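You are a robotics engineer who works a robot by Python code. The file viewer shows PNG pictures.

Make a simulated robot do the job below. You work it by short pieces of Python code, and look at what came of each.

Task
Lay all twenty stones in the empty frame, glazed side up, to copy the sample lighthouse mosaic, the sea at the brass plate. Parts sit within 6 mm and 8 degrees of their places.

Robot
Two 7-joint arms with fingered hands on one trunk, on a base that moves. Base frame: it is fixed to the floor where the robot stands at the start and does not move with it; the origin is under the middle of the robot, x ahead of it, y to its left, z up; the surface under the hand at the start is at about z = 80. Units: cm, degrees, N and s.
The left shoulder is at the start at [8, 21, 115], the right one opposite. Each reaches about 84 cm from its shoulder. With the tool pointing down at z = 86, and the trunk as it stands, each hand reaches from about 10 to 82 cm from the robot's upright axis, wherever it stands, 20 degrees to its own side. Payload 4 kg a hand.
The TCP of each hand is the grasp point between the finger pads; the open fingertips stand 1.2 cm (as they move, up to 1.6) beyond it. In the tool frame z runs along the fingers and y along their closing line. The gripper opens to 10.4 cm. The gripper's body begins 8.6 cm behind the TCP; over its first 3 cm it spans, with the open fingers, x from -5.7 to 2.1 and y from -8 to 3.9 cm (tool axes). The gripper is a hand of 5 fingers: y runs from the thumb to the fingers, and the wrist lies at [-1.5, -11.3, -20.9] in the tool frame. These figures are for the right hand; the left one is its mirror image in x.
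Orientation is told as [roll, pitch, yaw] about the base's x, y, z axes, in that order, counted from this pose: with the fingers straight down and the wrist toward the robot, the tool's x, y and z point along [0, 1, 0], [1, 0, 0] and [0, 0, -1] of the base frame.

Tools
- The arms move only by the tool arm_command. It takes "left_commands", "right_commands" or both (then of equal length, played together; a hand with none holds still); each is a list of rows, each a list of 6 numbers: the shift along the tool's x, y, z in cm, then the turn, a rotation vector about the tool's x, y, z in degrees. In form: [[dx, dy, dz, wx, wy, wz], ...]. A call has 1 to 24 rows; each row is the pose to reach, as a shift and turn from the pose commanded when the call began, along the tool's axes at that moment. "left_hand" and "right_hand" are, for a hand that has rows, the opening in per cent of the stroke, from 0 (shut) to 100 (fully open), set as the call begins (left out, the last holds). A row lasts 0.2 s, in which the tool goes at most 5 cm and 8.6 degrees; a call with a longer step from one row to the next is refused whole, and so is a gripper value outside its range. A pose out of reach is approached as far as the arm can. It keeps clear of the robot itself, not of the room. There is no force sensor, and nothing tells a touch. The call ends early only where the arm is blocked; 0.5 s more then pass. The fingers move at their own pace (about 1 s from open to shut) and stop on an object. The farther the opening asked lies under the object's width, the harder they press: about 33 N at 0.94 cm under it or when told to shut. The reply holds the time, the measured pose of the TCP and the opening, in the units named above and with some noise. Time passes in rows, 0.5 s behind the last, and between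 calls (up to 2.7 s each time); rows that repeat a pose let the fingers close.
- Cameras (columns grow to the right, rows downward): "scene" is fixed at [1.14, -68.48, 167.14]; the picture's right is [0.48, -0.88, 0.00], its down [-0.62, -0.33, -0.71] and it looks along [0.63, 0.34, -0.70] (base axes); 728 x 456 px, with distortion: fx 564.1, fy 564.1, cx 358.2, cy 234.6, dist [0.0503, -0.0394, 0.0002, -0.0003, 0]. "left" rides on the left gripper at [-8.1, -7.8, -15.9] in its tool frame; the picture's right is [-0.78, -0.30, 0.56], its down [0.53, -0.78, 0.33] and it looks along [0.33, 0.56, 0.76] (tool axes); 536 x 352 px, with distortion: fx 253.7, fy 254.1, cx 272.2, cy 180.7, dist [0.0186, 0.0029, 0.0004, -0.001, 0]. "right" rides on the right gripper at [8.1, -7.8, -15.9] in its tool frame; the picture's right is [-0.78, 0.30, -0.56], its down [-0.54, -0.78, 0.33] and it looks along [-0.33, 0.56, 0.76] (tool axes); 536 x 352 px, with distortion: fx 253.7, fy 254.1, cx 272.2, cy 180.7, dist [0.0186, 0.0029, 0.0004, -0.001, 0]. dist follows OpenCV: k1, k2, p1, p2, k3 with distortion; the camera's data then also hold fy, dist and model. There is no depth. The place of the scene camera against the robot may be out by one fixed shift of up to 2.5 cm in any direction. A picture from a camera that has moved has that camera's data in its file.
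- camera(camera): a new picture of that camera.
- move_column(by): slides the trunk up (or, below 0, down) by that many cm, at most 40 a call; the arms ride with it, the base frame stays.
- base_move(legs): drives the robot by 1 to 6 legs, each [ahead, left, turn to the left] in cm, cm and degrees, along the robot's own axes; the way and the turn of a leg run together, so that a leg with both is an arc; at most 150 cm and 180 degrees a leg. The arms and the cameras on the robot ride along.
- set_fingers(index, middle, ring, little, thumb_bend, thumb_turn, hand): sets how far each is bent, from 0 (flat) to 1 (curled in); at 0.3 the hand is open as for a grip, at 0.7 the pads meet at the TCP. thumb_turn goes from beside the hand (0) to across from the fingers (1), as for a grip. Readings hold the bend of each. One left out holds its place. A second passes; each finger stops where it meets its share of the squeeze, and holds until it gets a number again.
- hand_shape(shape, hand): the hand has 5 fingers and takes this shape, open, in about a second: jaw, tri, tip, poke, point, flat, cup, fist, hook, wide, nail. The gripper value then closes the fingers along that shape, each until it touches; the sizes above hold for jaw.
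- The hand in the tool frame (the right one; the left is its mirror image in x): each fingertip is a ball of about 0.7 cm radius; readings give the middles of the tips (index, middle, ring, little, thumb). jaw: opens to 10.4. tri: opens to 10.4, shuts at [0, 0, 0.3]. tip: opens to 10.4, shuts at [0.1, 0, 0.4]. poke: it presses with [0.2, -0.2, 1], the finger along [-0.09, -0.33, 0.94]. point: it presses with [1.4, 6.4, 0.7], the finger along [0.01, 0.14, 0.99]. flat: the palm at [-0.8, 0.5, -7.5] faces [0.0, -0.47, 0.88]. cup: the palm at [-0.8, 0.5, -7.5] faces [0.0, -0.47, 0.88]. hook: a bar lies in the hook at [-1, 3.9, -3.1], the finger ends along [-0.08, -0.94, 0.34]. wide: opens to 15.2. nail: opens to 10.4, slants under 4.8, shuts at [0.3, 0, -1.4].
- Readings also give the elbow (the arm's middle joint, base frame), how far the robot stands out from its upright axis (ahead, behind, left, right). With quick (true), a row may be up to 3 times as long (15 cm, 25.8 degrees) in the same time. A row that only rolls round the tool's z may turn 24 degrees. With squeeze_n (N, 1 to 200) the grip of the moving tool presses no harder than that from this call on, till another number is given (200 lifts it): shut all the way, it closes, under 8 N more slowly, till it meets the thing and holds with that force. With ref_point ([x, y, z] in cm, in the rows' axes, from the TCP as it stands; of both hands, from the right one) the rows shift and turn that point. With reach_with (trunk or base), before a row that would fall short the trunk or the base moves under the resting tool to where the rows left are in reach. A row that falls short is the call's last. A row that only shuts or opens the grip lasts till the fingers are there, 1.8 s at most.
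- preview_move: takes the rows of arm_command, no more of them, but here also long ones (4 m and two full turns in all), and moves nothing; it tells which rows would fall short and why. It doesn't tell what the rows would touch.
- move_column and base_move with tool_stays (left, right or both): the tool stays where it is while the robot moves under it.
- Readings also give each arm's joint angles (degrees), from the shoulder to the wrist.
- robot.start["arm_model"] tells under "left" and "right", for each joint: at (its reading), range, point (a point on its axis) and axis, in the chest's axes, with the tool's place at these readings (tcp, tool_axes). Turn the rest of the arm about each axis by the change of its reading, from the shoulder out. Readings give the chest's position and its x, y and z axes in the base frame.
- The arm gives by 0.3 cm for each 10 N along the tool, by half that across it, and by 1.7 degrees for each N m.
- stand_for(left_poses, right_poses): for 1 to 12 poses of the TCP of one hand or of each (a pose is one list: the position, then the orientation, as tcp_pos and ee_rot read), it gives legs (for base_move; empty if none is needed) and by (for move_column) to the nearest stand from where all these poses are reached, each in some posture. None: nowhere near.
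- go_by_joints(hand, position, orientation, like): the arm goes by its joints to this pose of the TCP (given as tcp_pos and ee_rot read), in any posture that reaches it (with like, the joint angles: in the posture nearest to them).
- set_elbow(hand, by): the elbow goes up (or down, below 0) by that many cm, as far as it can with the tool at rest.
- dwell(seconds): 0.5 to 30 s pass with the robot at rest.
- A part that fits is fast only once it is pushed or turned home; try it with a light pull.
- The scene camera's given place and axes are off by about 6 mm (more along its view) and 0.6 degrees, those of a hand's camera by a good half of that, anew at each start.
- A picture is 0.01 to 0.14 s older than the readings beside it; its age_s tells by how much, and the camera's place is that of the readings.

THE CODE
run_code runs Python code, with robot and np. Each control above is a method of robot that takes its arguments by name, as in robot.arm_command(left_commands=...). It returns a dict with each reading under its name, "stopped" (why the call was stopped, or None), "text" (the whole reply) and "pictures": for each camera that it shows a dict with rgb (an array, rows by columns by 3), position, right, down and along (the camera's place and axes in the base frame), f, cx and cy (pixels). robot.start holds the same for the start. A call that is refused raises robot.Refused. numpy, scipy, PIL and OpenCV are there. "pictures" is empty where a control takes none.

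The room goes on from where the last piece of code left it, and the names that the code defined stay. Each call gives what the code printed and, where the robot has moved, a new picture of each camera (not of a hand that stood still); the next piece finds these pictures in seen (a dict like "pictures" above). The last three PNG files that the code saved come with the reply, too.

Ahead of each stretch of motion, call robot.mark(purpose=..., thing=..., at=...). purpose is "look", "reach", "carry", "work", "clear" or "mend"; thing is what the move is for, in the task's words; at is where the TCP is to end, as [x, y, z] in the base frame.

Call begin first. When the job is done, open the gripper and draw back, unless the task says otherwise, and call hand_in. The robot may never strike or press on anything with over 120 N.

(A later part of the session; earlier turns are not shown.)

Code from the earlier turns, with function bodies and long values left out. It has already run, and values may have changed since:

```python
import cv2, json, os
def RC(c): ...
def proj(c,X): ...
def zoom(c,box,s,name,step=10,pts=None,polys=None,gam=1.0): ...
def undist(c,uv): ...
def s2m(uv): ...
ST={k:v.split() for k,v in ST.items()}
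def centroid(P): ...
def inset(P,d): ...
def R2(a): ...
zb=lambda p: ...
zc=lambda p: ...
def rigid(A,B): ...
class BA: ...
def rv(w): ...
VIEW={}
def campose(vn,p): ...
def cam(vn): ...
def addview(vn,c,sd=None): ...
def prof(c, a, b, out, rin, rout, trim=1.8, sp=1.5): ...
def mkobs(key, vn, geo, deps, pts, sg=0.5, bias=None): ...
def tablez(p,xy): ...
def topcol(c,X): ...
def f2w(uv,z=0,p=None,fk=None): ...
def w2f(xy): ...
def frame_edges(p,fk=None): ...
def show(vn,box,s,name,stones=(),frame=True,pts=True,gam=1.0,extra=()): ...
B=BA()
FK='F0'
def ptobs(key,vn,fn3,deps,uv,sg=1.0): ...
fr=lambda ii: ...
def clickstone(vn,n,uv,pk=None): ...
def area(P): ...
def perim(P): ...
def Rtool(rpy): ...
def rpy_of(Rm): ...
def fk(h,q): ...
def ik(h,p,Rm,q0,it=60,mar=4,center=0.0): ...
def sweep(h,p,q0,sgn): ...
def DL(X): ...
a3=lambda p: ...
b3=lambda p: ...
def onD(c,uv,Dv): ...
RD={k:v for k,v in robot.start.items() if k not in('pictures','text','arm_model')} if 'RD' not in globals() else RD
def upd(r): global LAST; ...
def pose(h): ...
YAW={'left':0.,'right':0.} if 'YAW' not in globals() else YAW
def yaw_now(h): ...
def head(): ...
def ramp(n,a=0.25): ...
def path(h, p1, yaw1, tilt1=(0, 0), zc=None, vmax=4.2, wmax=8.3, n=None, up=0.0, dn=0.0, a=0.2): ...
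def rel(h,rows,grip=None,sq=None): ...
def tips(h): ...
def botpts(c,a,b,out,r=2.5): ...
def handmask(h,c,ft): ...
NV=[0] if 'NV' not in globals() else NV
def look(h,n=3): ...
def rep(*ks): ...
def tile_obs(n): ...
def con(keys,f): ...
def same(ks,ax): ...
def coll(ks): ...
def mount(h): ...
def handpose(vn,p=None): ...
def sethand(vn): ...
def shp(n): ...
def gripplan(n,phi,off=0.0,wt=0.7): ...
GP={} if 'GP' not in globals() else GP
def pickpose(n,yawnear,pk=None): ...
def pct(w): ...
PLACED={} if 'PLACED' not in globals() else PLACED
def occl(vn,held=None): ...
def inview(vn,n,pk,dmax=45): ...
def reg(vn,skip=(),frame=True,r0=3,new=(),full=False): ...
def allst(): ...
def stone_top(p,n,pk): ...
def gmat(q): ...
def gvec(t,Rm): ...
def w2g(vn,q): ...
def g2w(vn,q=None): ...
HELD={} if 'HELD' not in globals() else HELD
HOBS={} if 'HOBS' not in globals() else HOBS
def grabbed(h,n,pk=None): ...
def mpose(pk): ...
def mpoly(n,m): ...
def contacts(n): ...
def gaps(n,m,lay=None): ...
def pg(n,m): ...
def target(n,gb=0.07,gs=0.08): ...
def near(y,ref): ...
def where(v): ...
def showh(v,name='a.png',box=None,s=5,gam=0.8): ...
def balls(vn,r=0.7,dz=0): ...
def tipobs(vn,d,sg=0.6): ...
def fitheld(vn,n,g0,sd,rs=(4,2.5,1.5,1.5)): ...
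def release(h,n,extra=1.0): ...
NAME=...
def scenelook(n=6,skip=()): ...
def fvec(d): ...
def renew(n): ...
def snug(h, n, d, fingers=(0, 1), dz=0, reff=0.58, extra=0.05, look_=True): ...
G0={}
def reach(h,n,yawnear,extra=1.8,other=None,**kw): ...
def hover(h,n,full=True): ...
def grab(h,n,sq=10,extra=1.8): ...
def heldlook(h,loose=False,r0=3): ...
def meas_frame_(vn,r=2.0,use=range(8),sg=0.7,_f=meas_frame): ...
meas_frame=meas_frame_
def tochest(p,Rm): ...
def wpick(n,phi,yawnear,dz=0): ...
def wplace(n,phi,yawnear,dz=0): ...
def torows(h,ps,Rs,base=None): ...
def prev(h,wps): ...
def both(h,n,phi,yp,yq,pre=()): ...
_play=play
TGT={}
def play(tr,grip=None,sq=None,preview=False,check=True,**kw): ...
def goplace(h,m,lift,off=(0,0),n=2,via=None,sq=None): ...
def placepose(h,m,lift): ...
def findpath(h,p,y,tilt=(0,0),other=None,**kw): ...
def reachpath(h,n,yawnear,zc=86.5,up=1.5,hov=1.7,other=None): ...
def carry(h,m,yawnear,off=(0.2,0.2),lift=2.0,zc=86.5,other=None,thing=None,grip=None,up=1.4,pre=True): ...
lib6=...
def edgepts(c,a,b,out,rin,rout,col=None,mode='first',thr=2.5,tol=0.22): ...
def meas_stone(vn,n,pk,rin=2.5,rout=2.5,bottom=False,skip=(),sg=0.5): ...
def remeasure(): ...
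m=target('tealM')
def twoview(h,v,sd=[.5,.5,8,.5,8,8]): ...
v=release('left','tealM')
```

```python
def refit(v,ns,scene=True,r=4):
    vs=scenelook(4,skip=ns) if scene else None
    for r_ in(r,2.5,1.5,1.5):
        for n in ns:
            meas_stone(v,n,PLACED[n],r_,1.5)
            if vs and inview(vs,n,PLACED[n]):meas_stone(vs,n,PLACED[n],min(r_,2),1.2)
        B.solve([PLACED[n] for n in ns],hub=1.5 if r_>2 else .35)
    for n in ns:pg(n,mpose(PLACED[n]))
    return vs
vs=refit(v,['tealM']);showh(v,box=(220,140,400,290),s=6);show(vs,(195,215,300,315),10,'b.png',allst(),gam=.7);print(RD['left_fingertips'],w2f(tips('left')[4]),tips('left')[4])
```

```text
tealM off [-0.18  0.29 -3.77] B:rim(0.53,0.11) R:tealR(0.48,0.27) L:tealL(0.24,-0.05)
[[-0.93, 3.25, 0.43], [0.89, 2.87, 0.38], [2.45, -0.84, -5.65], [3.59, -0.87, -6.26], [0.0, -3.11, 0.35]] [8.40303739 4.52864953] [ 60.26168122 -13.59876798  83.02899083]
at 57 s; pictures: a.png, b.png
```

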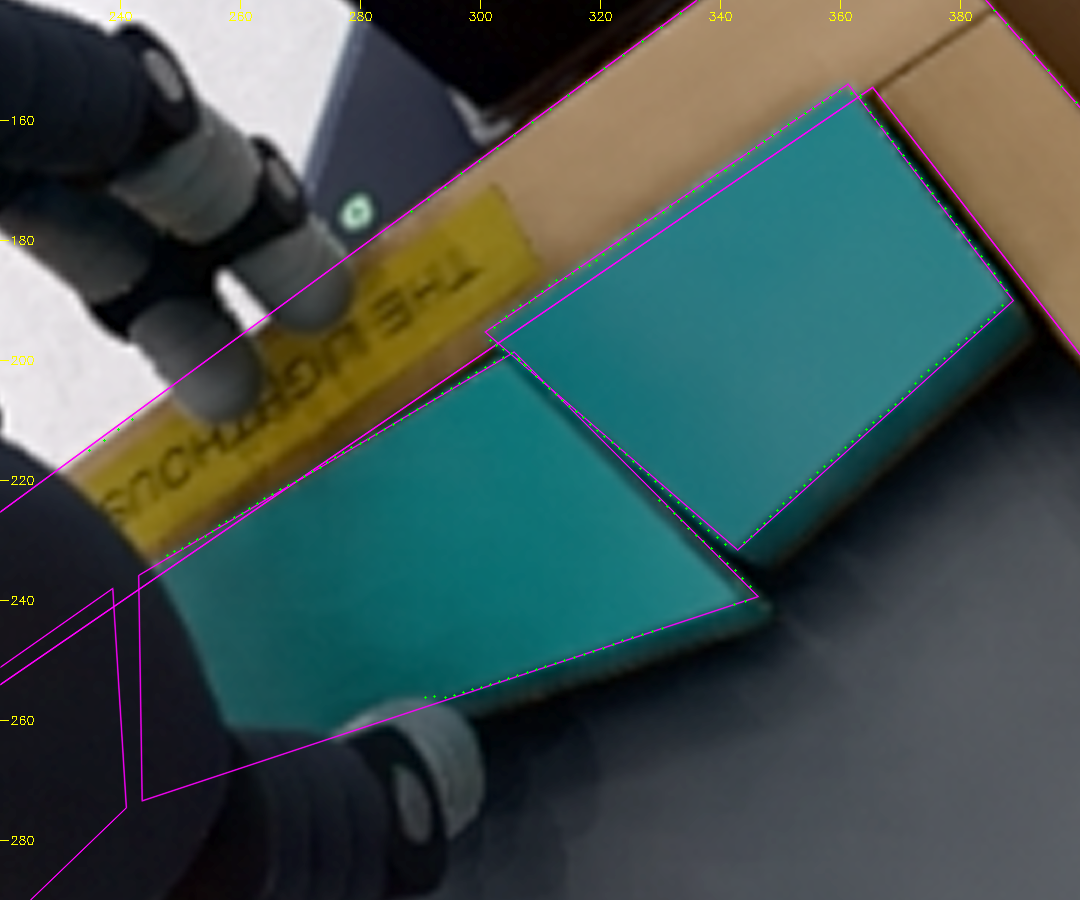

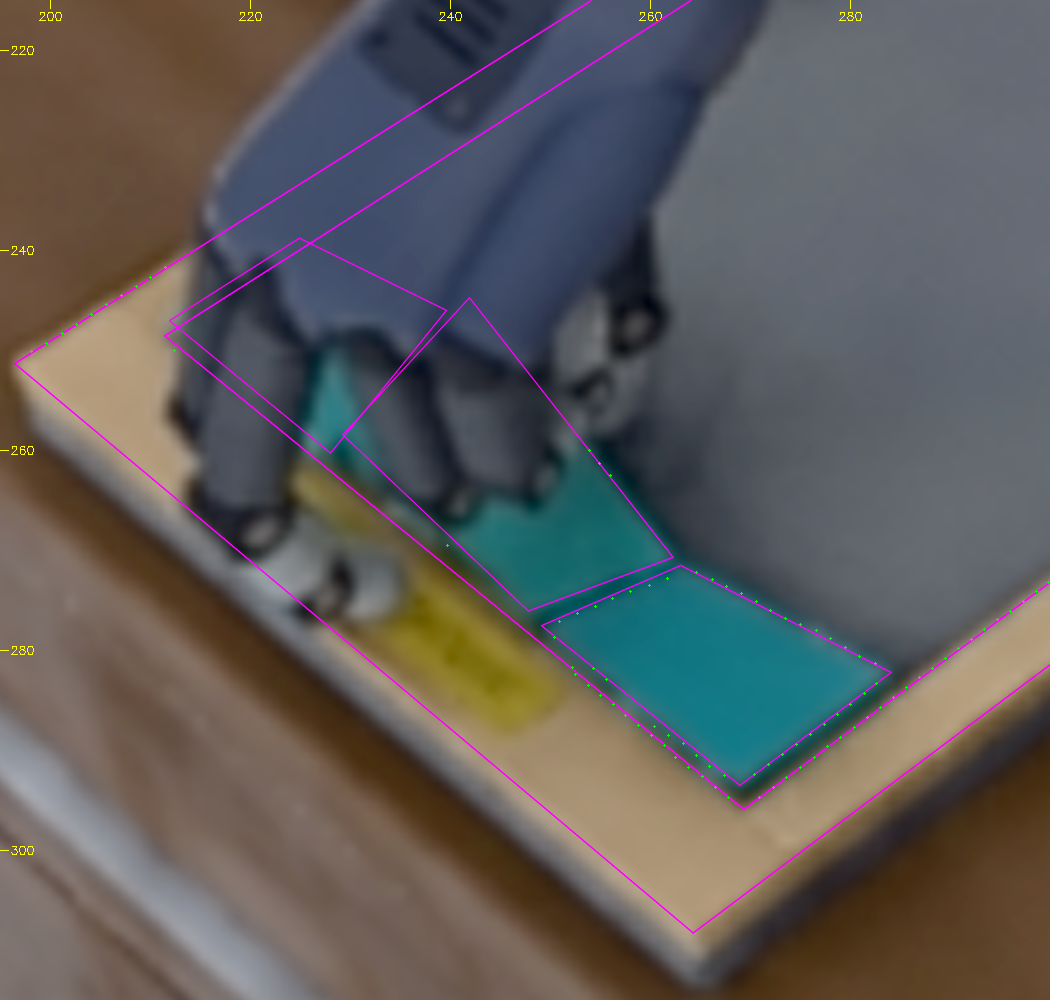

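```python
src=lib6[lib6.index('def edgepts'):lib6.index('def meas_stone')].replace("            if np.linalg.norm(F[i,j-8]-col)>tol*np.linalg.norm(col)+6: continue\n            if np.linalg.norm(F[i,j+6]-col)<np.linalg.norm(F[i,j-6]-col)+3: continue\n",
"""            f=F[i,j-8];s=f@col/(col@col)
            if not(0.62<s<1.6) or np.linalg.norm(f-s*col)>0.11*s*np.linalg.norm(col)+5: continue
            cl=col*max(s,min(1,s*1.15))
            if np.linalg.norm(F[i,j+6]-cl)<np.linalg.norm(F[i,j-6]-cl)+3 and np.linalg.norm(F[i,j+3]-cl)<np.linalg.norm(F[i,j-6]-cl)+6: continue
""")
exec(src)
refit(v,['tealM'],scene=False)
TIP=0.93
def snug(h,n,d,fingers=(0,1),obst=0.0,hz=0.1,reff=0.6,extra=0.2,side=0.0,others=()):
    # push the laid stone by d (mosaic axes) with the open fingertips; obst: height of what lies under the other tips, from the stones' top
    d=np.array(d,float);P=mpoly(n,mpose(PLACED[n]));top=B.p['fz'][0]+B.p['h'][0];p,Rt=pose(h);ft=np.array(RD[h+'_fingertips'])
    a_=ft[list(fingers)].mean(0);o_=ft[[i for i in(0,1,4) if i not in fingers]].mean(0);y=yaw_now(h);R0=Rtool([0,0,y])
    al=np.degrees(np.arcsin(max(0,obst+TIP+0.12-hz+(o_[2]-a_[2]))/abs(a_[1]-o_[1])))*np.sign(a_[1]);R1=R0@rv([al,0,0]);u=w2f(p+Rt@a_)
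    E=np.roll(P,-1,0)-P;N=np.c_[E[:,1],-E[:,0]]/np.linalg.norm(E,axis=1,keepdims=True);i=np.argmax(((u-P)*N).sum(1));fr=(u-P[i])@N[i]-reff;T=np.array([-N[i][1],N[i][0]])
    u0=u-N[i]*min(fr-0.1,fr*0.5)+T*side;u1=u-N[i]*fr+T*side;u2=u1+d*(1+extra/np.linalg.norm(d));print('free',round(fr,2),'pitch',round(al,1))
    rows=[np.r_[f2w(x,top+hz)-R1@a_,rpy_of(R1)[:2],near(rpy_of(R1)[2],y)] for x in(u0,(u1+u2)/2,u2)]
    if abs(al)>6:
        Rh=R0@rv([al/2,0,0]);rows=[np.r_[f2w((u+u0)/2,(top+hz+(p+Rt@a_)[2])/2)-Rh@a_,rpy_of(Rh)[:2],y]]+rows
    robot.mark(purpose='work',thing=NAME[n],at=rows[-1][:3].round(2).tolist());TGT.pop(h,None)
    play({h:np.array(rows)},check=False);TGT.pop(h,None)
    k=renew(n);B.p[k][:2]+=fvec(d)*0.8;B.p[k][2]=0.7*near(B.p[FK][2],B.p[k][2])+0.3*B.p[k][2]
    for o in others:renew(o)
    v=look(h);reg(v,new=[n]+list(others),r0=3.5);sethand(v)
    for o in [n]+list(others):pg(o,mpose(PLACED[o]))
    return v
v=snug('left','tealM',(0.0,-0.33),fingers=(4,),obst=-0.54,others=['tealL']);showh(v,box=(220,140,400,290),s=6)
```

```text
tealM off [-0.01  0.27 -3.56] B:rim(0.50,0.11) R:tealR(0.31,0.11) L:tealL(0.38,0.11)
free 0.17 pitch -4.3
left at [ 56.57 -12.53  83.16] [ -0.3  -3.7 163.2] err [-0.08 -0.02 -0.14] [ 0.11 -0.68 -0.08] w 4.75 rows 3
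L_34 stones ['tealL', 'tealM'] res (0.18593262601463179, 350) v [-0.06  0.01 -0.02  0.17 -0.03 -0.07]
hand by picture [ 56.74 -12.52  83.28] [ -0.16  -3.98 163.28] minus reading [0.17 0.01 0.12] [-0.05  0.31  0.09]
tealM off [ 0.02 -0.05  0.06] B:rim(0.01,0.01) R:tealR(0.13,0.12) L:tealL(0.11,0.10)
tealL off [ 0.05 -0.04 -0.  ] B:rim(0.03,0.02) R:tealM(0.10,0.11) L:rim(0.19,0.20)
at 57 s; pictures: scene, left, a.png
```

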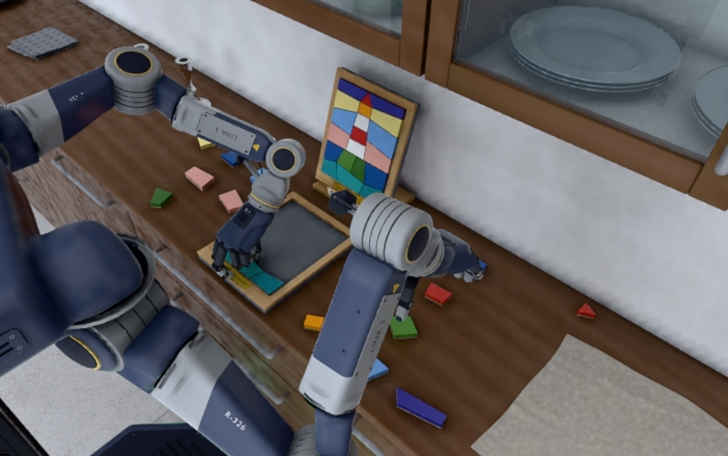

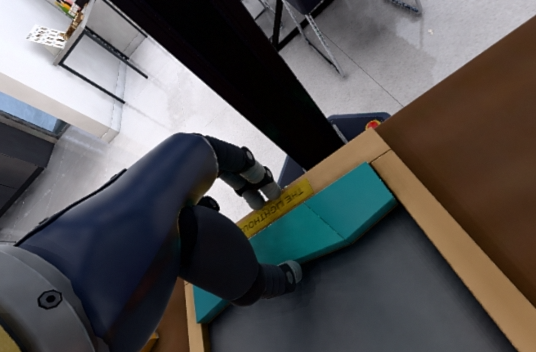

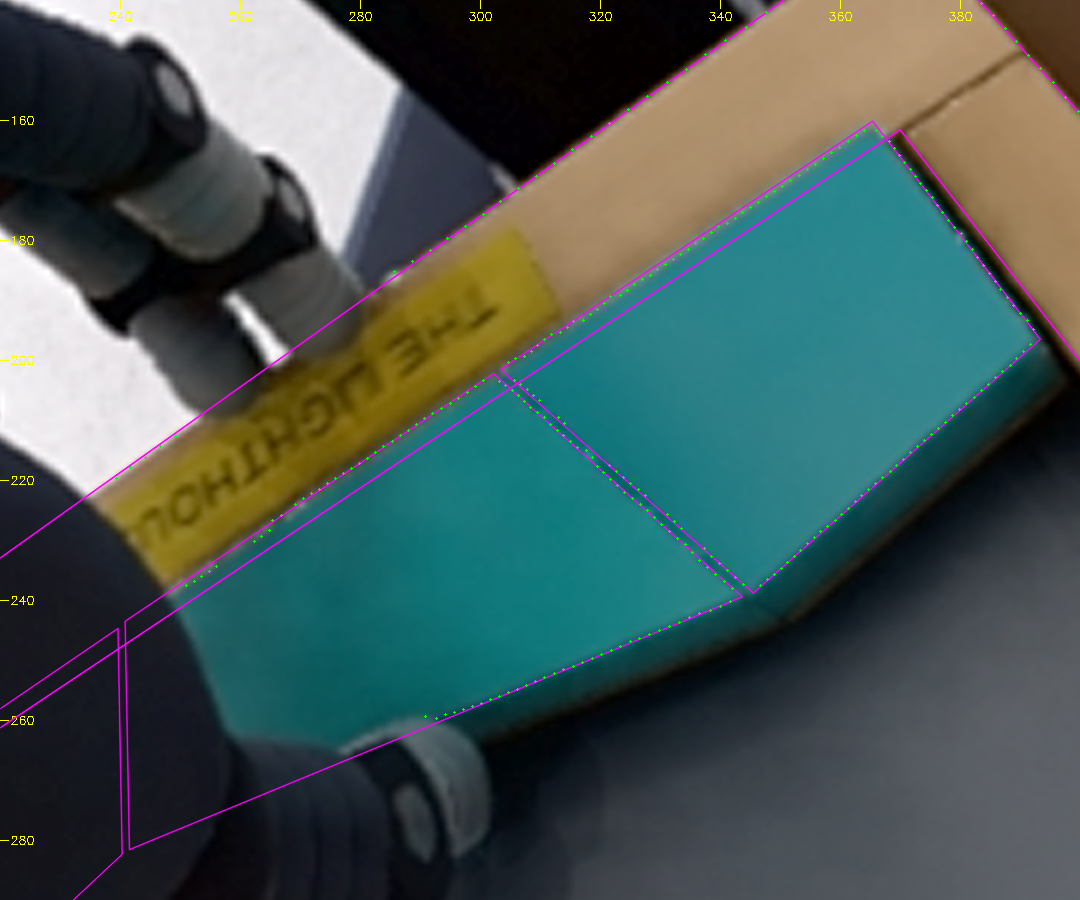

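```python
src=lib6[lib6.index('def meas_stone'):lib6.index('def remeasure')].replace("[pk,'sh_'+n,'h']+","([pk,'h'] if pk[0]=='p' else [pk,'sh_'+n,'h'])+")
exec(src)
for k in list(B.obs):
    if len(k)==3 and k[1] in ST and k[2][0]=='p':f,d,s=B.obs[k];B.obs[k]=(f,[x for x in d if x[:3]!='sh_'],s)
GP['dblueL']=gripplan('dblueL',0,wt=0.6)
both('left','dblueL',0,58,243);both('left','dblueL',180,238,63)
```

```text
dblueL finger edge spans [-1.3  2.6] thumb edge [-2.8  1.6] width 4.34 phi -10.8
dblueL 0 [86. 12. 81. 58.] [ 63.  -8.  83. 243.] rows->wp {1: 0, 2: 0, 3: 1, 4: 2, 5: 3, 6: 3, 7: 4} every row is in reach

dblueL 180 [ 86.  12.  81. 245.] [63. -8. 83. 70.] rows->wp {1: 0, 2: 1, 3: 2, 4: 3, 5: 3, 6: 4} left hand would fall short: row 1, 2, 3, 4 (row 1: joint 4 at its end (1 is at the shoulder); short by 3.0 cm and 6.0 degrees; another posture of the arm reaches the last pose; with reach_with the robot looks for a place from which the rows are in reach)
at 57 s; pictures: scene
```

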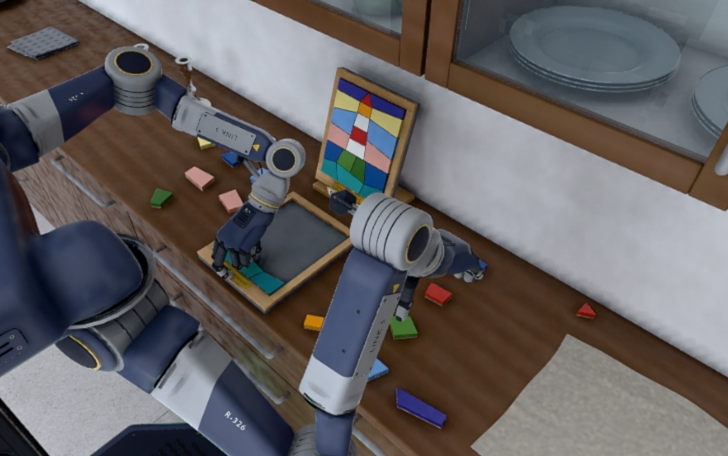

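```python
def clearance(h,P):
    sx=-1 if h=='left' else 1;best=(99,'')
    S=[((-1.5*sx,-11.3,-20.9),6.5,'wrist'),((-1.5*sx,-7,-15.3),5.5,'cuff'),((8.1*sx,-7.8,-15.9),3.8,'camera'),((-1.5*sx,-1,-9.5),5.0,'palm'),((0,4.8,-4),2.0,'fingers'),((0,-4.8,-4),2.0,'thumb')]
    for x in P:
        Rt=Rtool(x[3:])
        for o,r,nm_ in S:
            X=x[:3]+Rt@o;q=w2f(X);D,L,z=q[1]-11,9-q[0],X[2]
            zc=np.clip((z-81.7)*0.9+(D-19.9)*0.29,0,26);ds=np.sqrt(max(0,abs(L-0.7)-11)**2+max(0,19.9+0.32*zc-D)**2+(z-81.7-zc)**2)
            dc=min(np.hypot(np.hypot(D-a,L-b),max(0,z-94))-2.5 for a,b in((19.5,58.4),(15.9,72.5)))
            for d,w in((ds,'sample'),(31.8-D,'wall'),(dc,'candle'),(np.hypot(max(0,-2-D),max(0,126-z)),'cupboard')):
                if d-r<best[0]:best=(round(d-r,1),nm_+'/'+w)
    return best
def findpath(h,p,y,tilt=(0,0),other=None,**kw):
    msgs=[]
    for ye,bu in[(1,0),(1.6,0),(0.6,0),(1,4),(1,-5),(1.6,4),(0.6,4),(1.6,-5),(0.6,-5),(2.5,0),(0.4,0),(1,8),(1,-10),(1.6,-10),(0.6,-10),(2.5,-8),(0.4,-8),(1,-15)]:
        P=path(h,p,y,tilt,ye=ye,bulge=bu,**kw);cl=clearance(h,P)
        if cl[0]<min(2.5,clearance(h,P[[0,-1]])[0]-0.2):msgs.append((ye,bu,cl));continue
        t=_play(dict({h:P},**(other or {})),preview=True)
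        if 'every row is in reach' in t:
            print('path variant',ye,bu,'clearance',cl);return P
        msgs.append((ye,bu,len(P),t.split('\n')[0][:170]))
    raise RuntimeError('\n'.join(map(str,msgs)))
v=reach('left','dblueL',58);print(RD['left_joint angles']);showh(v,box=(200,140,400,320),s=5)
```

```text
path variant 1 0 clearance (np.float64(7.7), 'camera/sample')
left at [85.69 11.59 83.01] [ 0.   0.1 59.8] err [-0.21 -0.01 -0.21] [-0.09  0.05  0.21] w 5.97 rows 17
L_35 stones ['dblueL', 'pinkR', 'white1', 'yellowR'] res (0.22281295486214656, 316) v [ 0.12  0.05 -0.03 -0.17  0.08  0.08]
full (0.10766928941736886, 15285)
hand by picture [85.71 11.58 83.1 ] [-0.06  0.19 59.88] minus reading [ 0.02 -0.01  0.09] [-0.11 -0.01  0.08]
to go [ 0.18  0.12 -1.63] -0.2
[25.5, 97.1, -127.0, 65.5, -102.5, 75.0, -60.2]
at 62 s; pictures: scene, left, a.png
```

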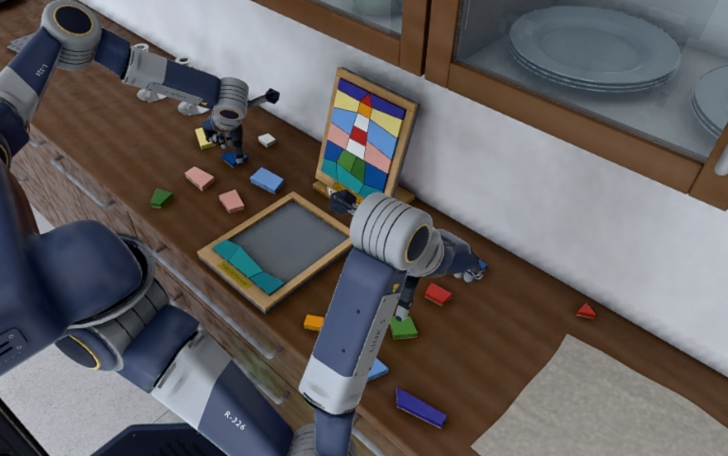

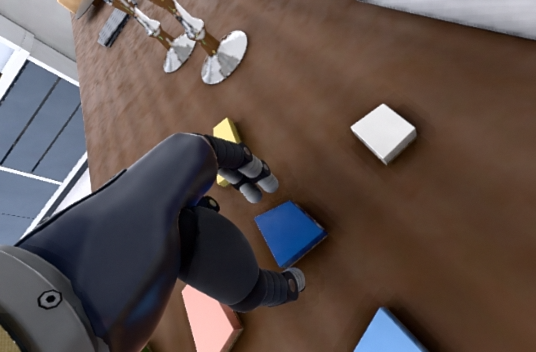

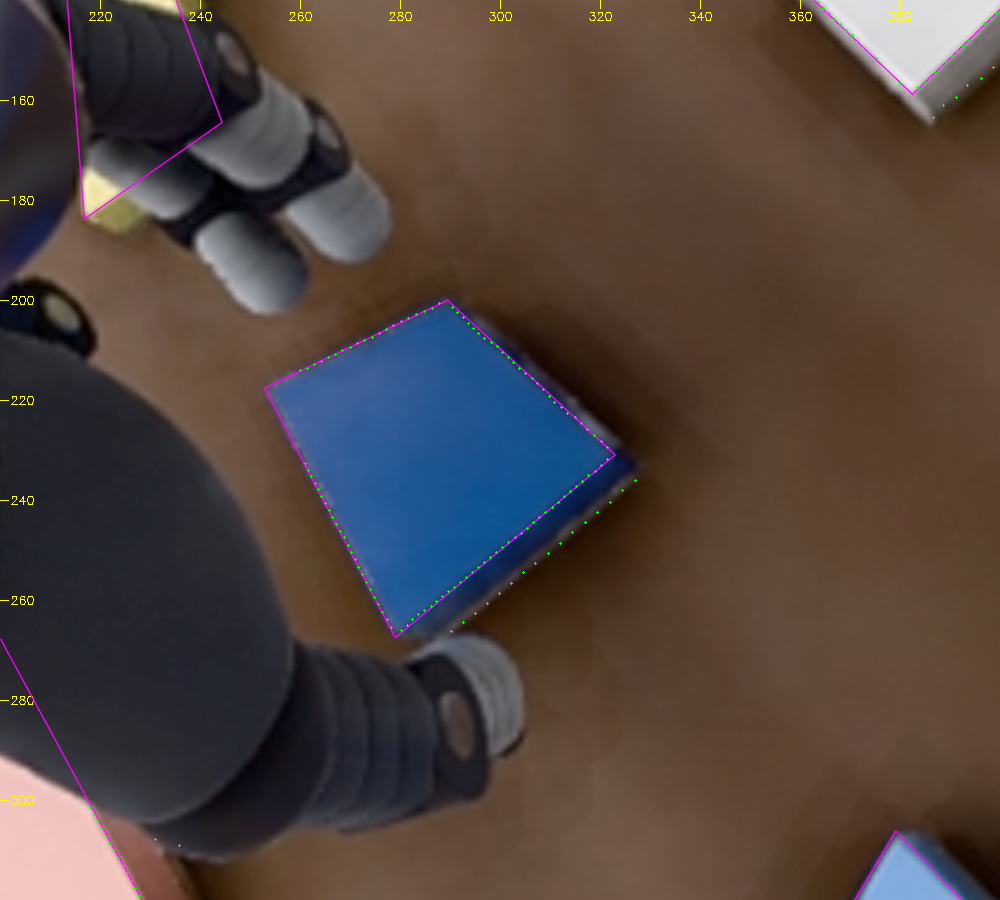

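```python
def pdist(u,P):
    E=np.roll(P,-1,0)-P;t=np.clip(((u-P)*E).sum(1)/(E*E).sum(1),0,1);d=np.linalg.norm(P+t[:,None]*E-u,axis=1).min()
    return 0 if (E[:,0]*(u-P)[:,1]-E[:,1]*(u-P)[:,0]>0).all() else d
def tipfloor(u,skip=(),Rr=0.8):
    # lowest height of a tip's centre over the frame's floor at mosaic point u
    wi,hi=B.p['fd'][:2];z=TIP;ob=[(max(0,min(wi/2-abs(u[0]-9),hi/2-abs(u[1]-11))),B.p['rz'][0]-B.p['fz'][0])]+[(pdist(u,mpoly(k,mpose(pk))),B.p['h'][0]) for k,pk in PLACED.items() if k not in skip]
    for d,hh in ob:
        if d<Rr:z=max(z,hh+TIP*np.sqrt(1-(d/Rr)**2))
    return z
def minlift(h,m,off=(0,0)):
    p,e=placepose(h,m+np.r_[off,0],0);Rt=Rtool(e);ft=np.array(RD[h+'_fingertips'])[[0,1,4]];out=[]
    for t in ft:
        out.append(max(tipfloor(w2f(p+Rt@(t+[0,np.sign(t[1])*o,0])))+B.p['fz'][0]-(p+Rt@t)[2] for o in(0,0.4,0.85)))
    return np.round(out,2)
GP['dblueL']=gripplan('dblueL',0,off=0.55,wt=0.6)
v=grab('left','dblueL');showh(v,'b.png',box=(220,160,380,310),s=4)
assert RD['left_grip_width']>GP['dblueL']['w']-0.9
m=target('dblueL');print('minlift',minlift('left',m))
v=carry('left',m,243,off=(0.35,0.4),lift=2.0);print(RD['left_joint angles']);showh(v,box=(180,100,440,340),s=5)
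```

```text
dblueL finger edge spans [-1.8  2.1] thumb edge [-3.3  1.1] width 4.55 phi -10.7
left at [85.34 11.97 81.41] [ 0.   0.1 59.8] err [-0.    0.01 -0.02] [-0.09  0.05  0.01] w 5.97 rows 2
width 4.25 of 4.55 [[-0.72, 2.61, 0.42], [0.75, 2.85, 0.38], [-0.01, -3.04, 0.3]]
L_36 stones ['pinkR', 'white1', 'yellowR'] res (0.19683537606553217, 238) v [-0.05 -0.08  0.01 -0.01  0.08 -0.02]
held dblueL [-0.12 -0.59 10.15 -0.02  0.03 -0.11] change [-0.07  0.01 -0.47 -0.01  0.01  0.02] sd [0.01 0.01 0.23 0.02 0.18 0.18] [  0.12 112.  ]
hand by picture [85.38 12.01 81.43] [-0.03  0.13 59.9 ] minus reading [0.08 0.07 0.  ] [-0.04 -0.01  0.1 ]
tip centres under top [0.41 0.37 0.28]
dblueL off [-0.06 -0.1  -0.05] B:tealL(0.07,0.08) L:rim(0.08,0.08)
minlift [ 0.03 -0.01  0.68]
path variant 1 0 clearance (np.float64(7.0), 'wrist/sample')
left at [63.88 -8.43 84.35] [   0.1    0.1 -114.5] err [ 0.11  0.11 -0.21] [ 0.05 -0.13  0.06] w 3.98 rows 25
held dblueL [-0.07 -0.65 11.33 -0.04 -0.4   0.86] change [ 0.04 -0.06  1.18 -0.03 -0.44  0.98] sd [0.01 0.02 0.26 0.03 0.44 0.31] [  0.16 101.  ]
L_37 stones ['white2', 'orange', 'tealL', 'tealR', 'tealM'] res (0.2908632661457535, 558) v [ 0.06 -0.03  0.02 -0.04 -0.02  0.03]
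hand by picture [63.75 -8.45 84.35] [   0.16    0.02 -114.65] minus reading [-0.13 -0.02  0.  ] [-0.09 -0.02 -0.15]
dblueL off [0.24 0.19 1.04] B:tealL(0.24,0.32) L:rim(0.35,0.43)
  underside over floor 1.76 tilt 0.9 -0.1 tips over stones [0.74 0.72 0.81]
[36.2, 90.3, -109.6, 88.3, -53.1, 49.9, 112.7]
at 71 s; pictures: scene, left, b.png, a.png
```

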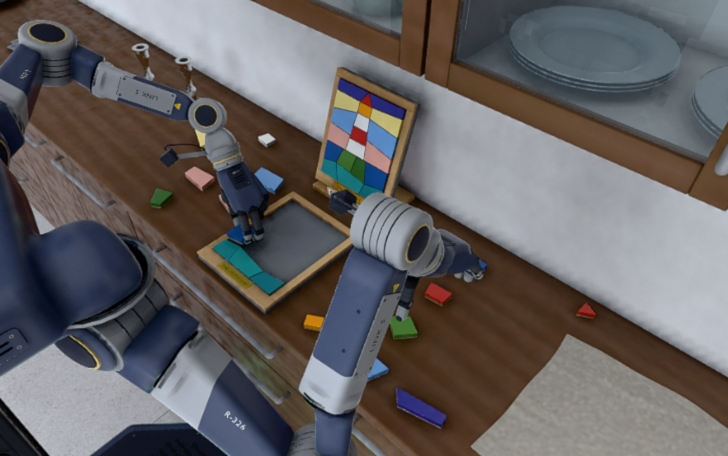

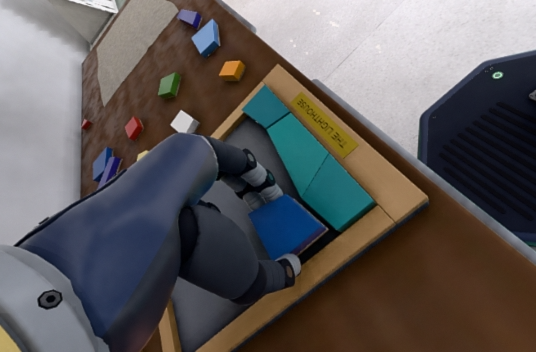

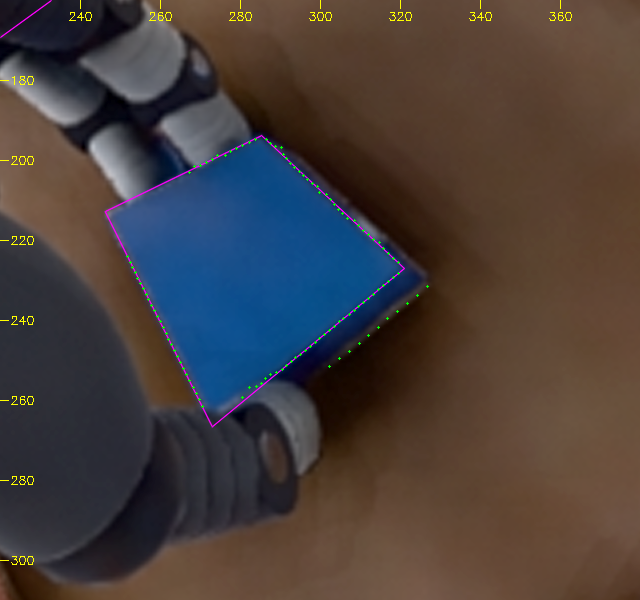

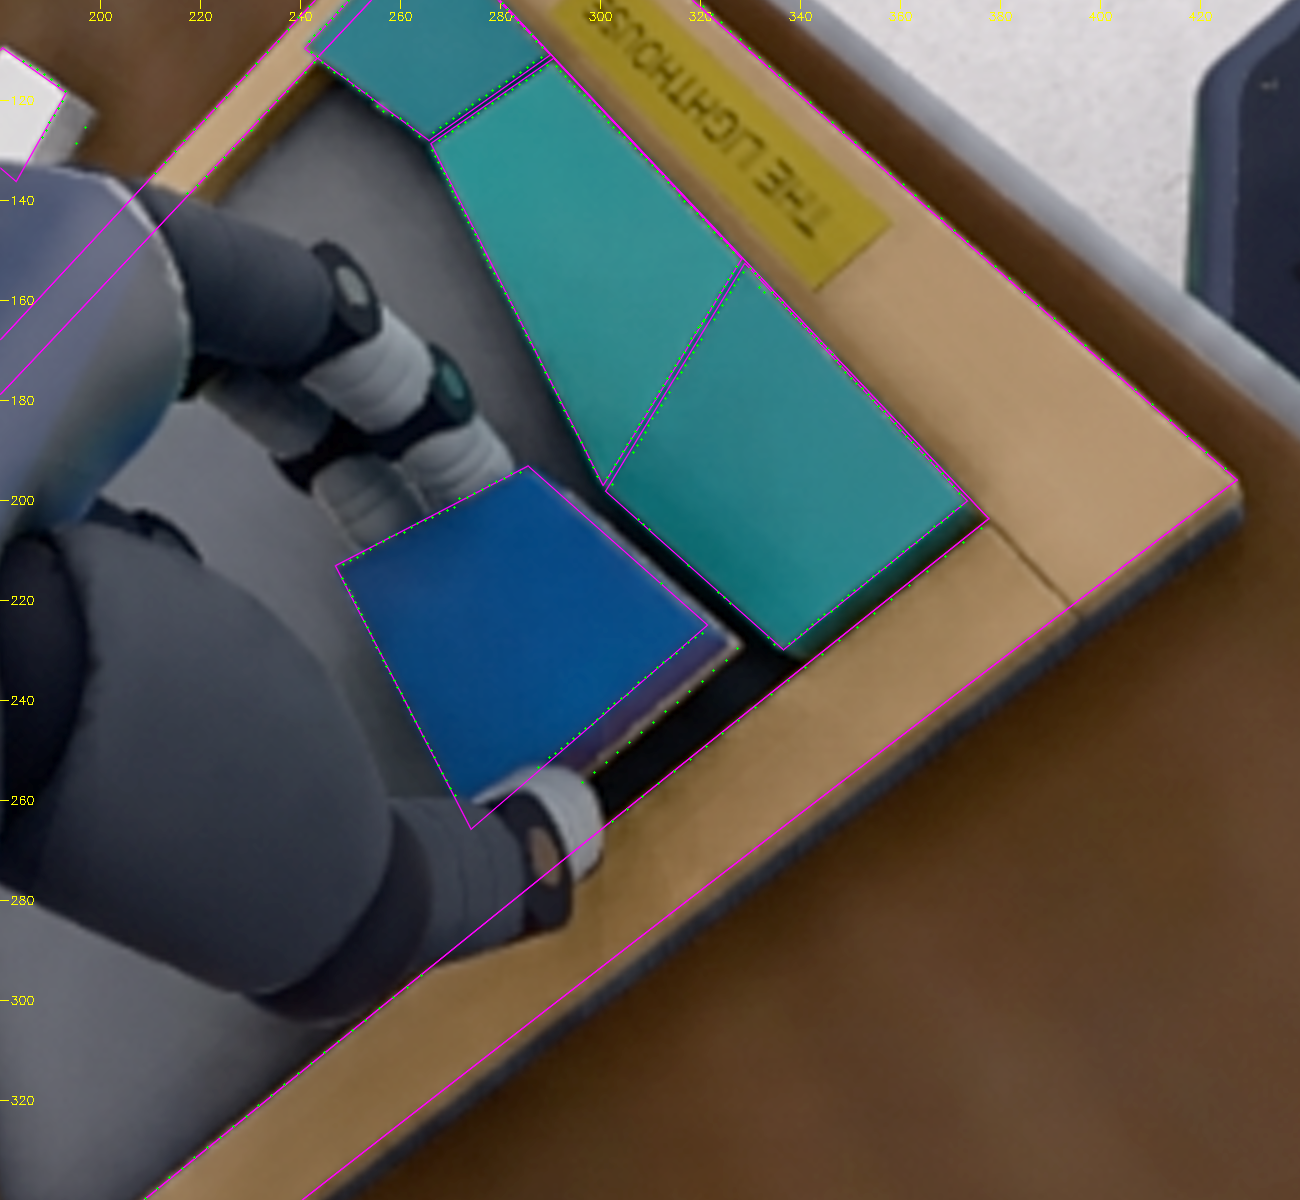

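```python
B.solve(list(PLACED.values())+['v_'+v]);sethand(v)
m=target('dblueL',gb=0.04,gs=0.1);ml=minlift('left',m).max();print(ml)
v=goplace('left',m,ml,(0,0),via=[((0.2,0.25),1.3),((0.12,0.18),ml)],sq=5);showh(v,box=(220,140,400,290),s=6)
```

```text
hand by picture [63.76 -8.45 84.36] [   0.13    0.03 -114.63] minus reading [-0.12 -0.02  0.01] [-0.08 -0.   -0.13]
dblueL off [-0.03 -0.11 -0.19] B:tealL(0.06,0.06) L:rim(0.11,0.10)
0.65
left at [63.45 -8.   83.16] [  -0.2    0.4 -115.8] err [-0.07  0.09 -0.01] [0.45 0.01 0.08] w 4.09 rows 3
held dblueL [-0.11 -0.57 10.24 -0.02  0.29  0.09] change [-0.04  0.08 -1.08 -0.    0.26  0.2 ] sd [0.01 0.01 0.19 0.03 0.34 0.3 ] [  0.22 119.  ]
L_38 stones ['white2', 'orange', 'tealL', 'tealR', 'tealM'] res (0.28791620030474924, 570) v [ 0.12 -0.   -0.01  0.15 -0.01 -0.03]
hand by picture [63.38 -8.01 83.19] [  -0.29    0.38 -115.89] minus reading [-0.07 -0.01  0.03] [ 0.02  0.09 -0.09]
dblueL off [-0.13 -0.19 -1.29] B:tealL(0.05,-0.02) L:rim(0.06,-0.04)
  underside over floor 0.63 tilt 0.4 -0.2 tips over stones [-0.43 -0.47 -0.35]
at 72 s; pictures: scene, left, a.png
```

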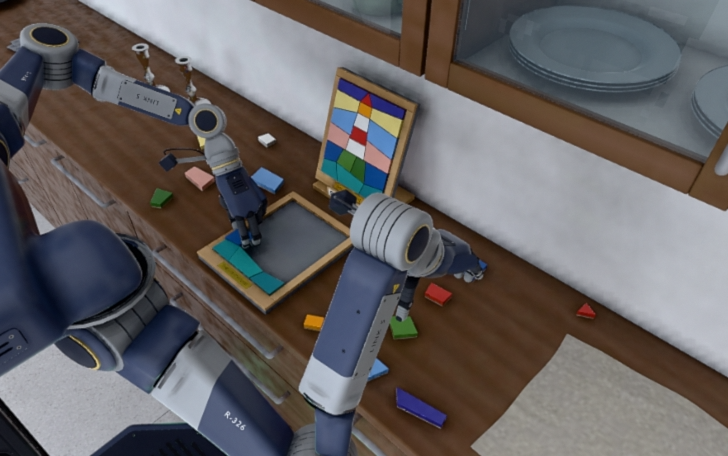

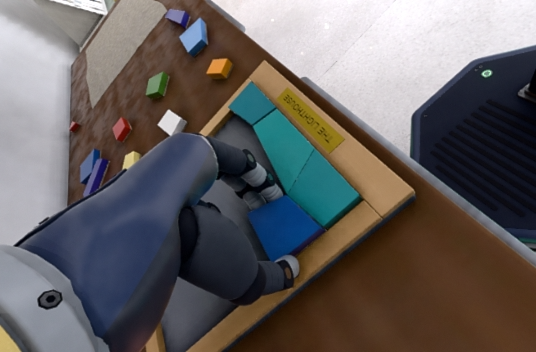

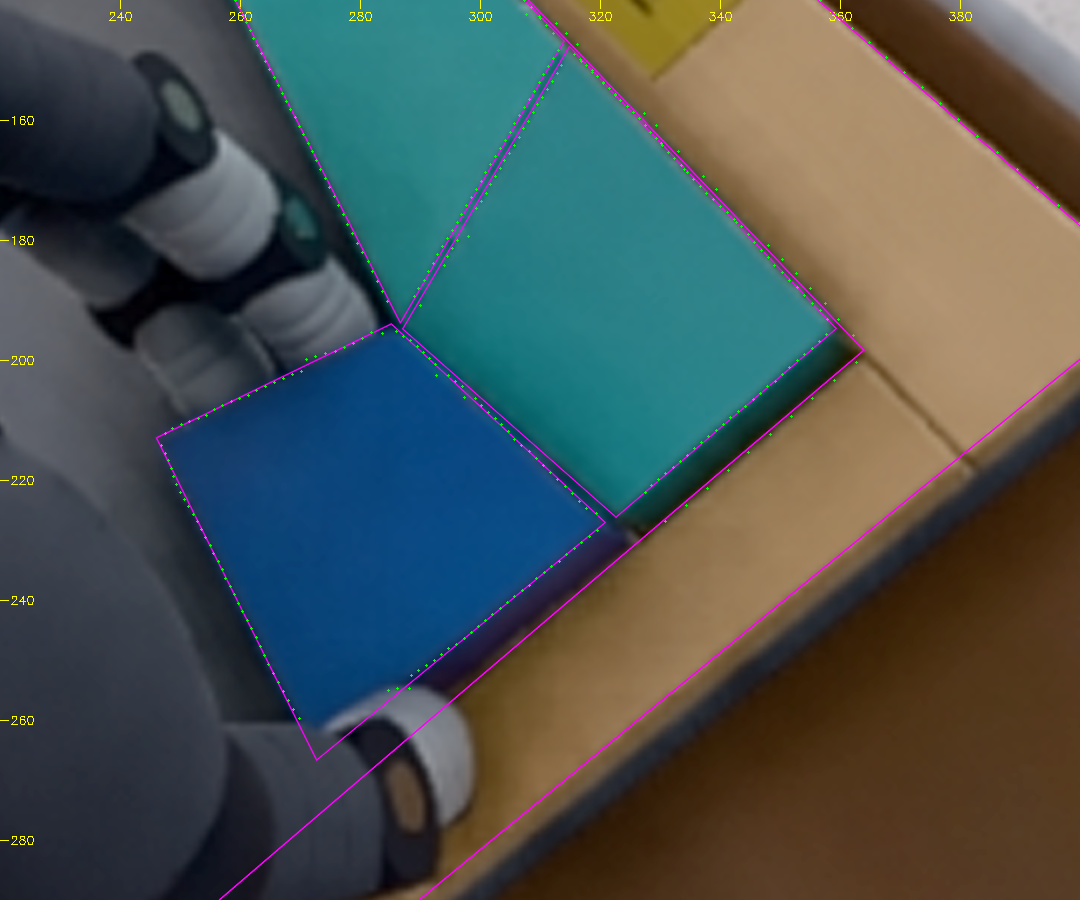

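```python
v=release('left','dblueL');showh(v,box=(220,140,400,290),s=6)
def framecheck(vs=None):
    global FK
    vs=vs or scenelook(4);old=FK;B.add('Ftmp',B.p[old],[1,1,3]);FK='Ftmp'
    for r_ in(1.5,1.2):meas_frame(vs,r_);B.solve(['Ftmp'],[(vs,'frame','Ftmp')])
    B.obs.pop((vs,'frame','Ftmp'));FK=old;print('frame moved',(B.p['Ftmp']-B.p[old]).round(3));return vs
for vs_ in('S_1','S_17','S_29','S_33'):framecheck(vs_)
vs=framecheck()
for k in B.obs:
    if k[0]==v:r_=B.obs[k][0](B.p);print(k,len(r_),np.median(r_).round(2),np.median(np.abs(r_)).round(2))
```

```text
L_39 stones ['white2', 'orange', 'tealL', 'tealR', 'tealM', 'dblueL'] res (0.2684137069321478, 741) v [ 0.09  0.01 -0.11  0.1  -0.09  0.06]
hand by picture [63.35 -7.95 83.14] [  -0.37    0.33 -115.91] minus reading [-0.02  0.06  0.  ] [-0.17  0.05 -0.01]
dblueL off [-0.07  0.04 -0.98] B:tealL(0.24,0.19) L:rim(0.11,0.03)
frame moved [ 0.011  0.002 -0.008]
frame moved [ 0.019  0.003 -0.028]
frame moved [-0.009  0.018 -0.073]
frame moved [-0.009  0.015 -0.084]
frame moved [-0.017  0.016 -0.094]
('L_39', 'white2', 't_white2') 36 0.01 0.13
('L_39', 'orange', 't_orange') 30 -0.01 0.09
('L_39', 'tealL', 'p_tealL++') 125 -0.16 0.17
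('L_39', 'tealR', 'p_tealR') 76 0.13 0.25
('L_39', 'tealM', 'p_tealM+') 131 -0.08 0.16
('L_39', 'dblueL', 'p_dblueL') 123 -0.05 0.11
('L_39', 'frame', 'F0') 220 0.03 0.35
at 73 s; pictures: scene, left, a.png
```

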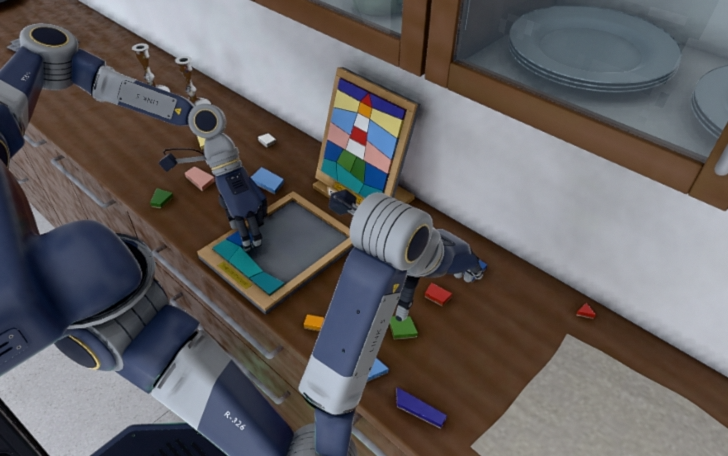

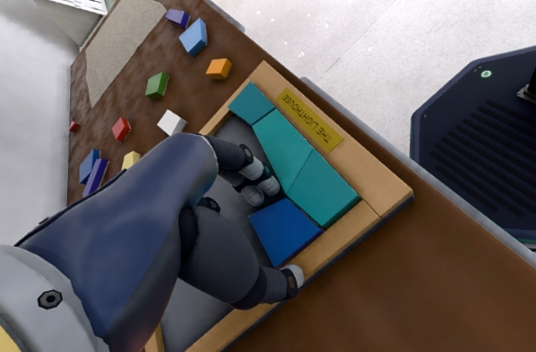

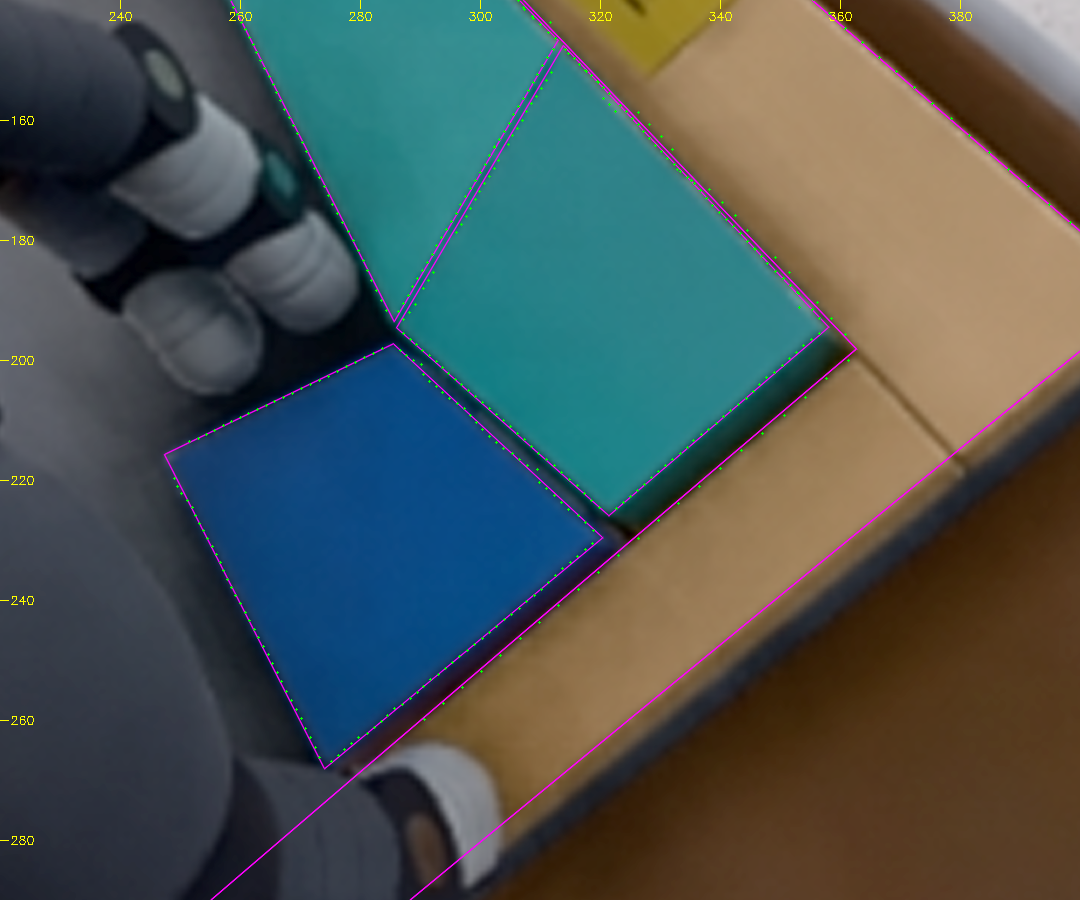

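```python
_mf0=meas_frame
def meas_frame(vn,r=2.0,use=range(8),sg=0.7):
    c=VIEW[vn]
    if 'placed' not in c:c['placed']=[(n,pk) for n,pk in PLACED.items()] if int((vn.split('_')+['0'])[1] or 0)>=NV[0]-1 else [(k[1],k[2]) for k in B.obs if k[0]==vn and len(k)==3 and k[2][0]=='p']
    m0=c.get('mask');m=np.zeros(c['rgb'].shape[:2],np.uint8);cc=cam(vn)
    for n,pk in c['placed']:
        X,up=stone_top(B.p,n,pk);u=proj(cc,np.r_[X,X-0.6*up])
        if (u>-5000).all():cv2.fillConvexPoly(m,cv2.convexHull(np.round(u).astype(np.int32)),1)
    m=cv2.dilate(m,np.ones((3,3) if c['name']=='scene' else (9,9),np.uint8))>0;c['mask']=m|m0 if m0 is not None else m
    k=_mf0(vn,r,use,sg)
    if m0 is None:del c['mask']
    else:c['mask']=m0
    return k
remeasure();print(B.solve(it=3));rep('fd','g','tz','fz','rz');sethand(v);sethand('R_3')
upd(robot.hand_shape(shape='tri',hand='right'))
GP['greenR']=gripplan('greenR',270);GP['dblueR']=gripplan('dblueR',270)
YAW['right']=-14
both('right','dblueR',270,-26,166)
Pl,pl=reachpath('left','greenR',8);print(len(Pl))
Pr,pr=reachpath('right','dblueR',-26,zc=None,up=0,hov=2.6);print(len(Pr),pr)
```

```text
(0.11733422061441605, 17344)
fd [18.23 22.21  1.58  1.63  2.56] [0.01 0.01 0.   0.01 0.01]
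g [0.1] [0.01]
tz [80.12] [0.03]
fz [81.25] [0.03]
rz [82.] [0.03]
hand by picture [63.37 -7.96 83.17] [  -0.39    0.37 -115.87] minus reading [-0.    0.05  0.03] [-0.12  0.05  0.03]
hand by picture [ 52.35 -53.18 103.34] [  0.14   0.16 -14.34] minus reading [-0.08 -0.16  0.14] [-0.07 -0.03 -0.14]
greenR finger edge spans [-1.9  2.5] thumb edge [-1.5  1. ] width 4.59 phi 264.7
dblueR finger edge spans [-2.5  2.8] thumb edge [-2.9  3.3] width 4.49 phi 277.2
dblueR 270 [ 80. -52.  81. -19.] [ 60. -20.  83. 173.] rows->wp {1: 0, 2: 1, 3: 2, 4: 3, 5: 3, 6: 4} every row is in reach
r
path variant 1 0 clearance (np.float64(12.0), 'wrist/cupboard')
36
path variant 1 0 clearance (np.float64(2.4), 'fingers/wall')
10 [ 80.3814198  -52.20280471  81.47073139]
at 74 s; pictures: scene
```

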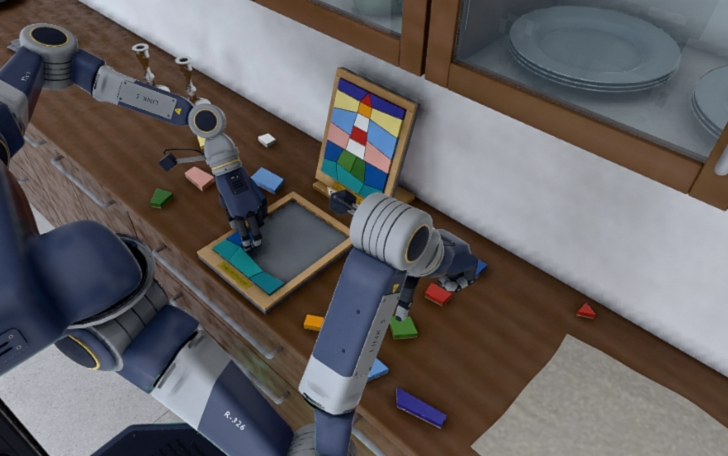

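```python
GP['greenR']=gripplan('greenR',0,wt=0.6)
both('left','greenR',0,104,256)
Pl,pl=reachpath('left','greenR',104)
n_=len(Pl);Pr=path('right',pr+[0,0,2.6],pickpose('dblueR',-26)[1],zc=84,dn=2.0,n=n_,a=0.3);print(Pr[::3].round(1),clearance('right',Pr))
robot.mark(purpose='reach',thing=NAME['greenR']+' and '+NAME['dblueR'],at=pl.round(2).tolist())
play({'left':Pl,'right':Pr},grip={'right':pct(GP['dblueR']['w']+1.8)})
vl=hover('left','greenR',full=False);vr=hover('right','dblueR');rep('cam_right','tz','g')
showh(vl,'a.png',box=(200,140,400,320),s=4);zoom(VIEW[vr],(215,160,325,300),8,'b.png',polys=balls(vr),gam=.6);showh(vr,'c.png',box=(140,140,340,320),s=4)
```

```text
greenR finger edge spans [-2.4  2.5] thumb edge [-1.6  2.7] width 3.57 phi 3.0
greenR 0 [ 66.  17.  81. 109.] [ 60. -16.  83. 261.] rows->wp {1: 0, 2: 0, 3: 1, 4: 2, 5: 3, 6: 3, 7: 4} every row is in reach

path variant 1 0 clearance (np.float64(12.0), 'wrist/cupboard')
[[ 52.9 -53.  103.    0.2   0.1 -14.5]
 [ 55.7 -52.9 101.3   0.2   0.1 -15. ]
 [ 60.3 -52.8  98.5   0.1   0.1 -15.7]
 [ 65.5 -52.6  95.2   0.1   0.1 -16.6]
 [ 70.7 -52.5  92.    0.1   0.  -17.4]
 [ 75.9 -52.3  88.8   0.    0.  -18.3]
 [ 79.9 -52.2  86.4   0.    0.  -19. ]
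 [ 80.4 -52.2  84.1   0.    0.  -19. ]] (np.float64(2.4), 'wrist/cupboard')
left at [65.88 16.94 82.96] [  0.2   0.2 106.6] err [ 0.03 -0.15 -0.21] [-0.25  0.13 -0.19] w 5.57 rows 22
right at [ 80.33 -52.11  84.03] [  0.    0.1 -18.8] err [-0.05  0.09 -0.04] [0.03 0.09 0.25] w 6.36 rows 22
L_41 stones ['greenR', 'pinkR'] res (0.16177976798284768, 305) v [ 0.09 -0.07  0.2   0.27  0.05  0.03]
hand by picture [65.91 17.08 82.9 ] [  0.09  -0.03 106.54] minus reading [ 0.03  0.14 -0.06] [ 0.25 -0.04 -0.06]
to go [-0.07  0.01 -1.43] 0.2
R_42 stones ['dblueR', 'indigoL'] res (0.3568881714778354, 272) v [ 0.05 -0.13 -0.06  0.26  0.12  0.1 ]
full (0.11949189794633243, 17921)
hand by picture [ 80.32 -52.18  84.03] [  0.08  -0.08 -18.82] minus reading [-0.01 -0.07 -0.  ] [ 0.02 -0.19 -0.02]
to go [-0.01 -0.04 -2.57] 0.2
cam_right [-0.19  0.35  0.45  0.02  0.29  0.38] [0.05 0.04 0.05 0.09 0.1  0.08]
tz [80.11] [0.03]
g [0.11] [0.01]
at 80 s; pictures: scene, right, left, a.png, b.png, c.png
```

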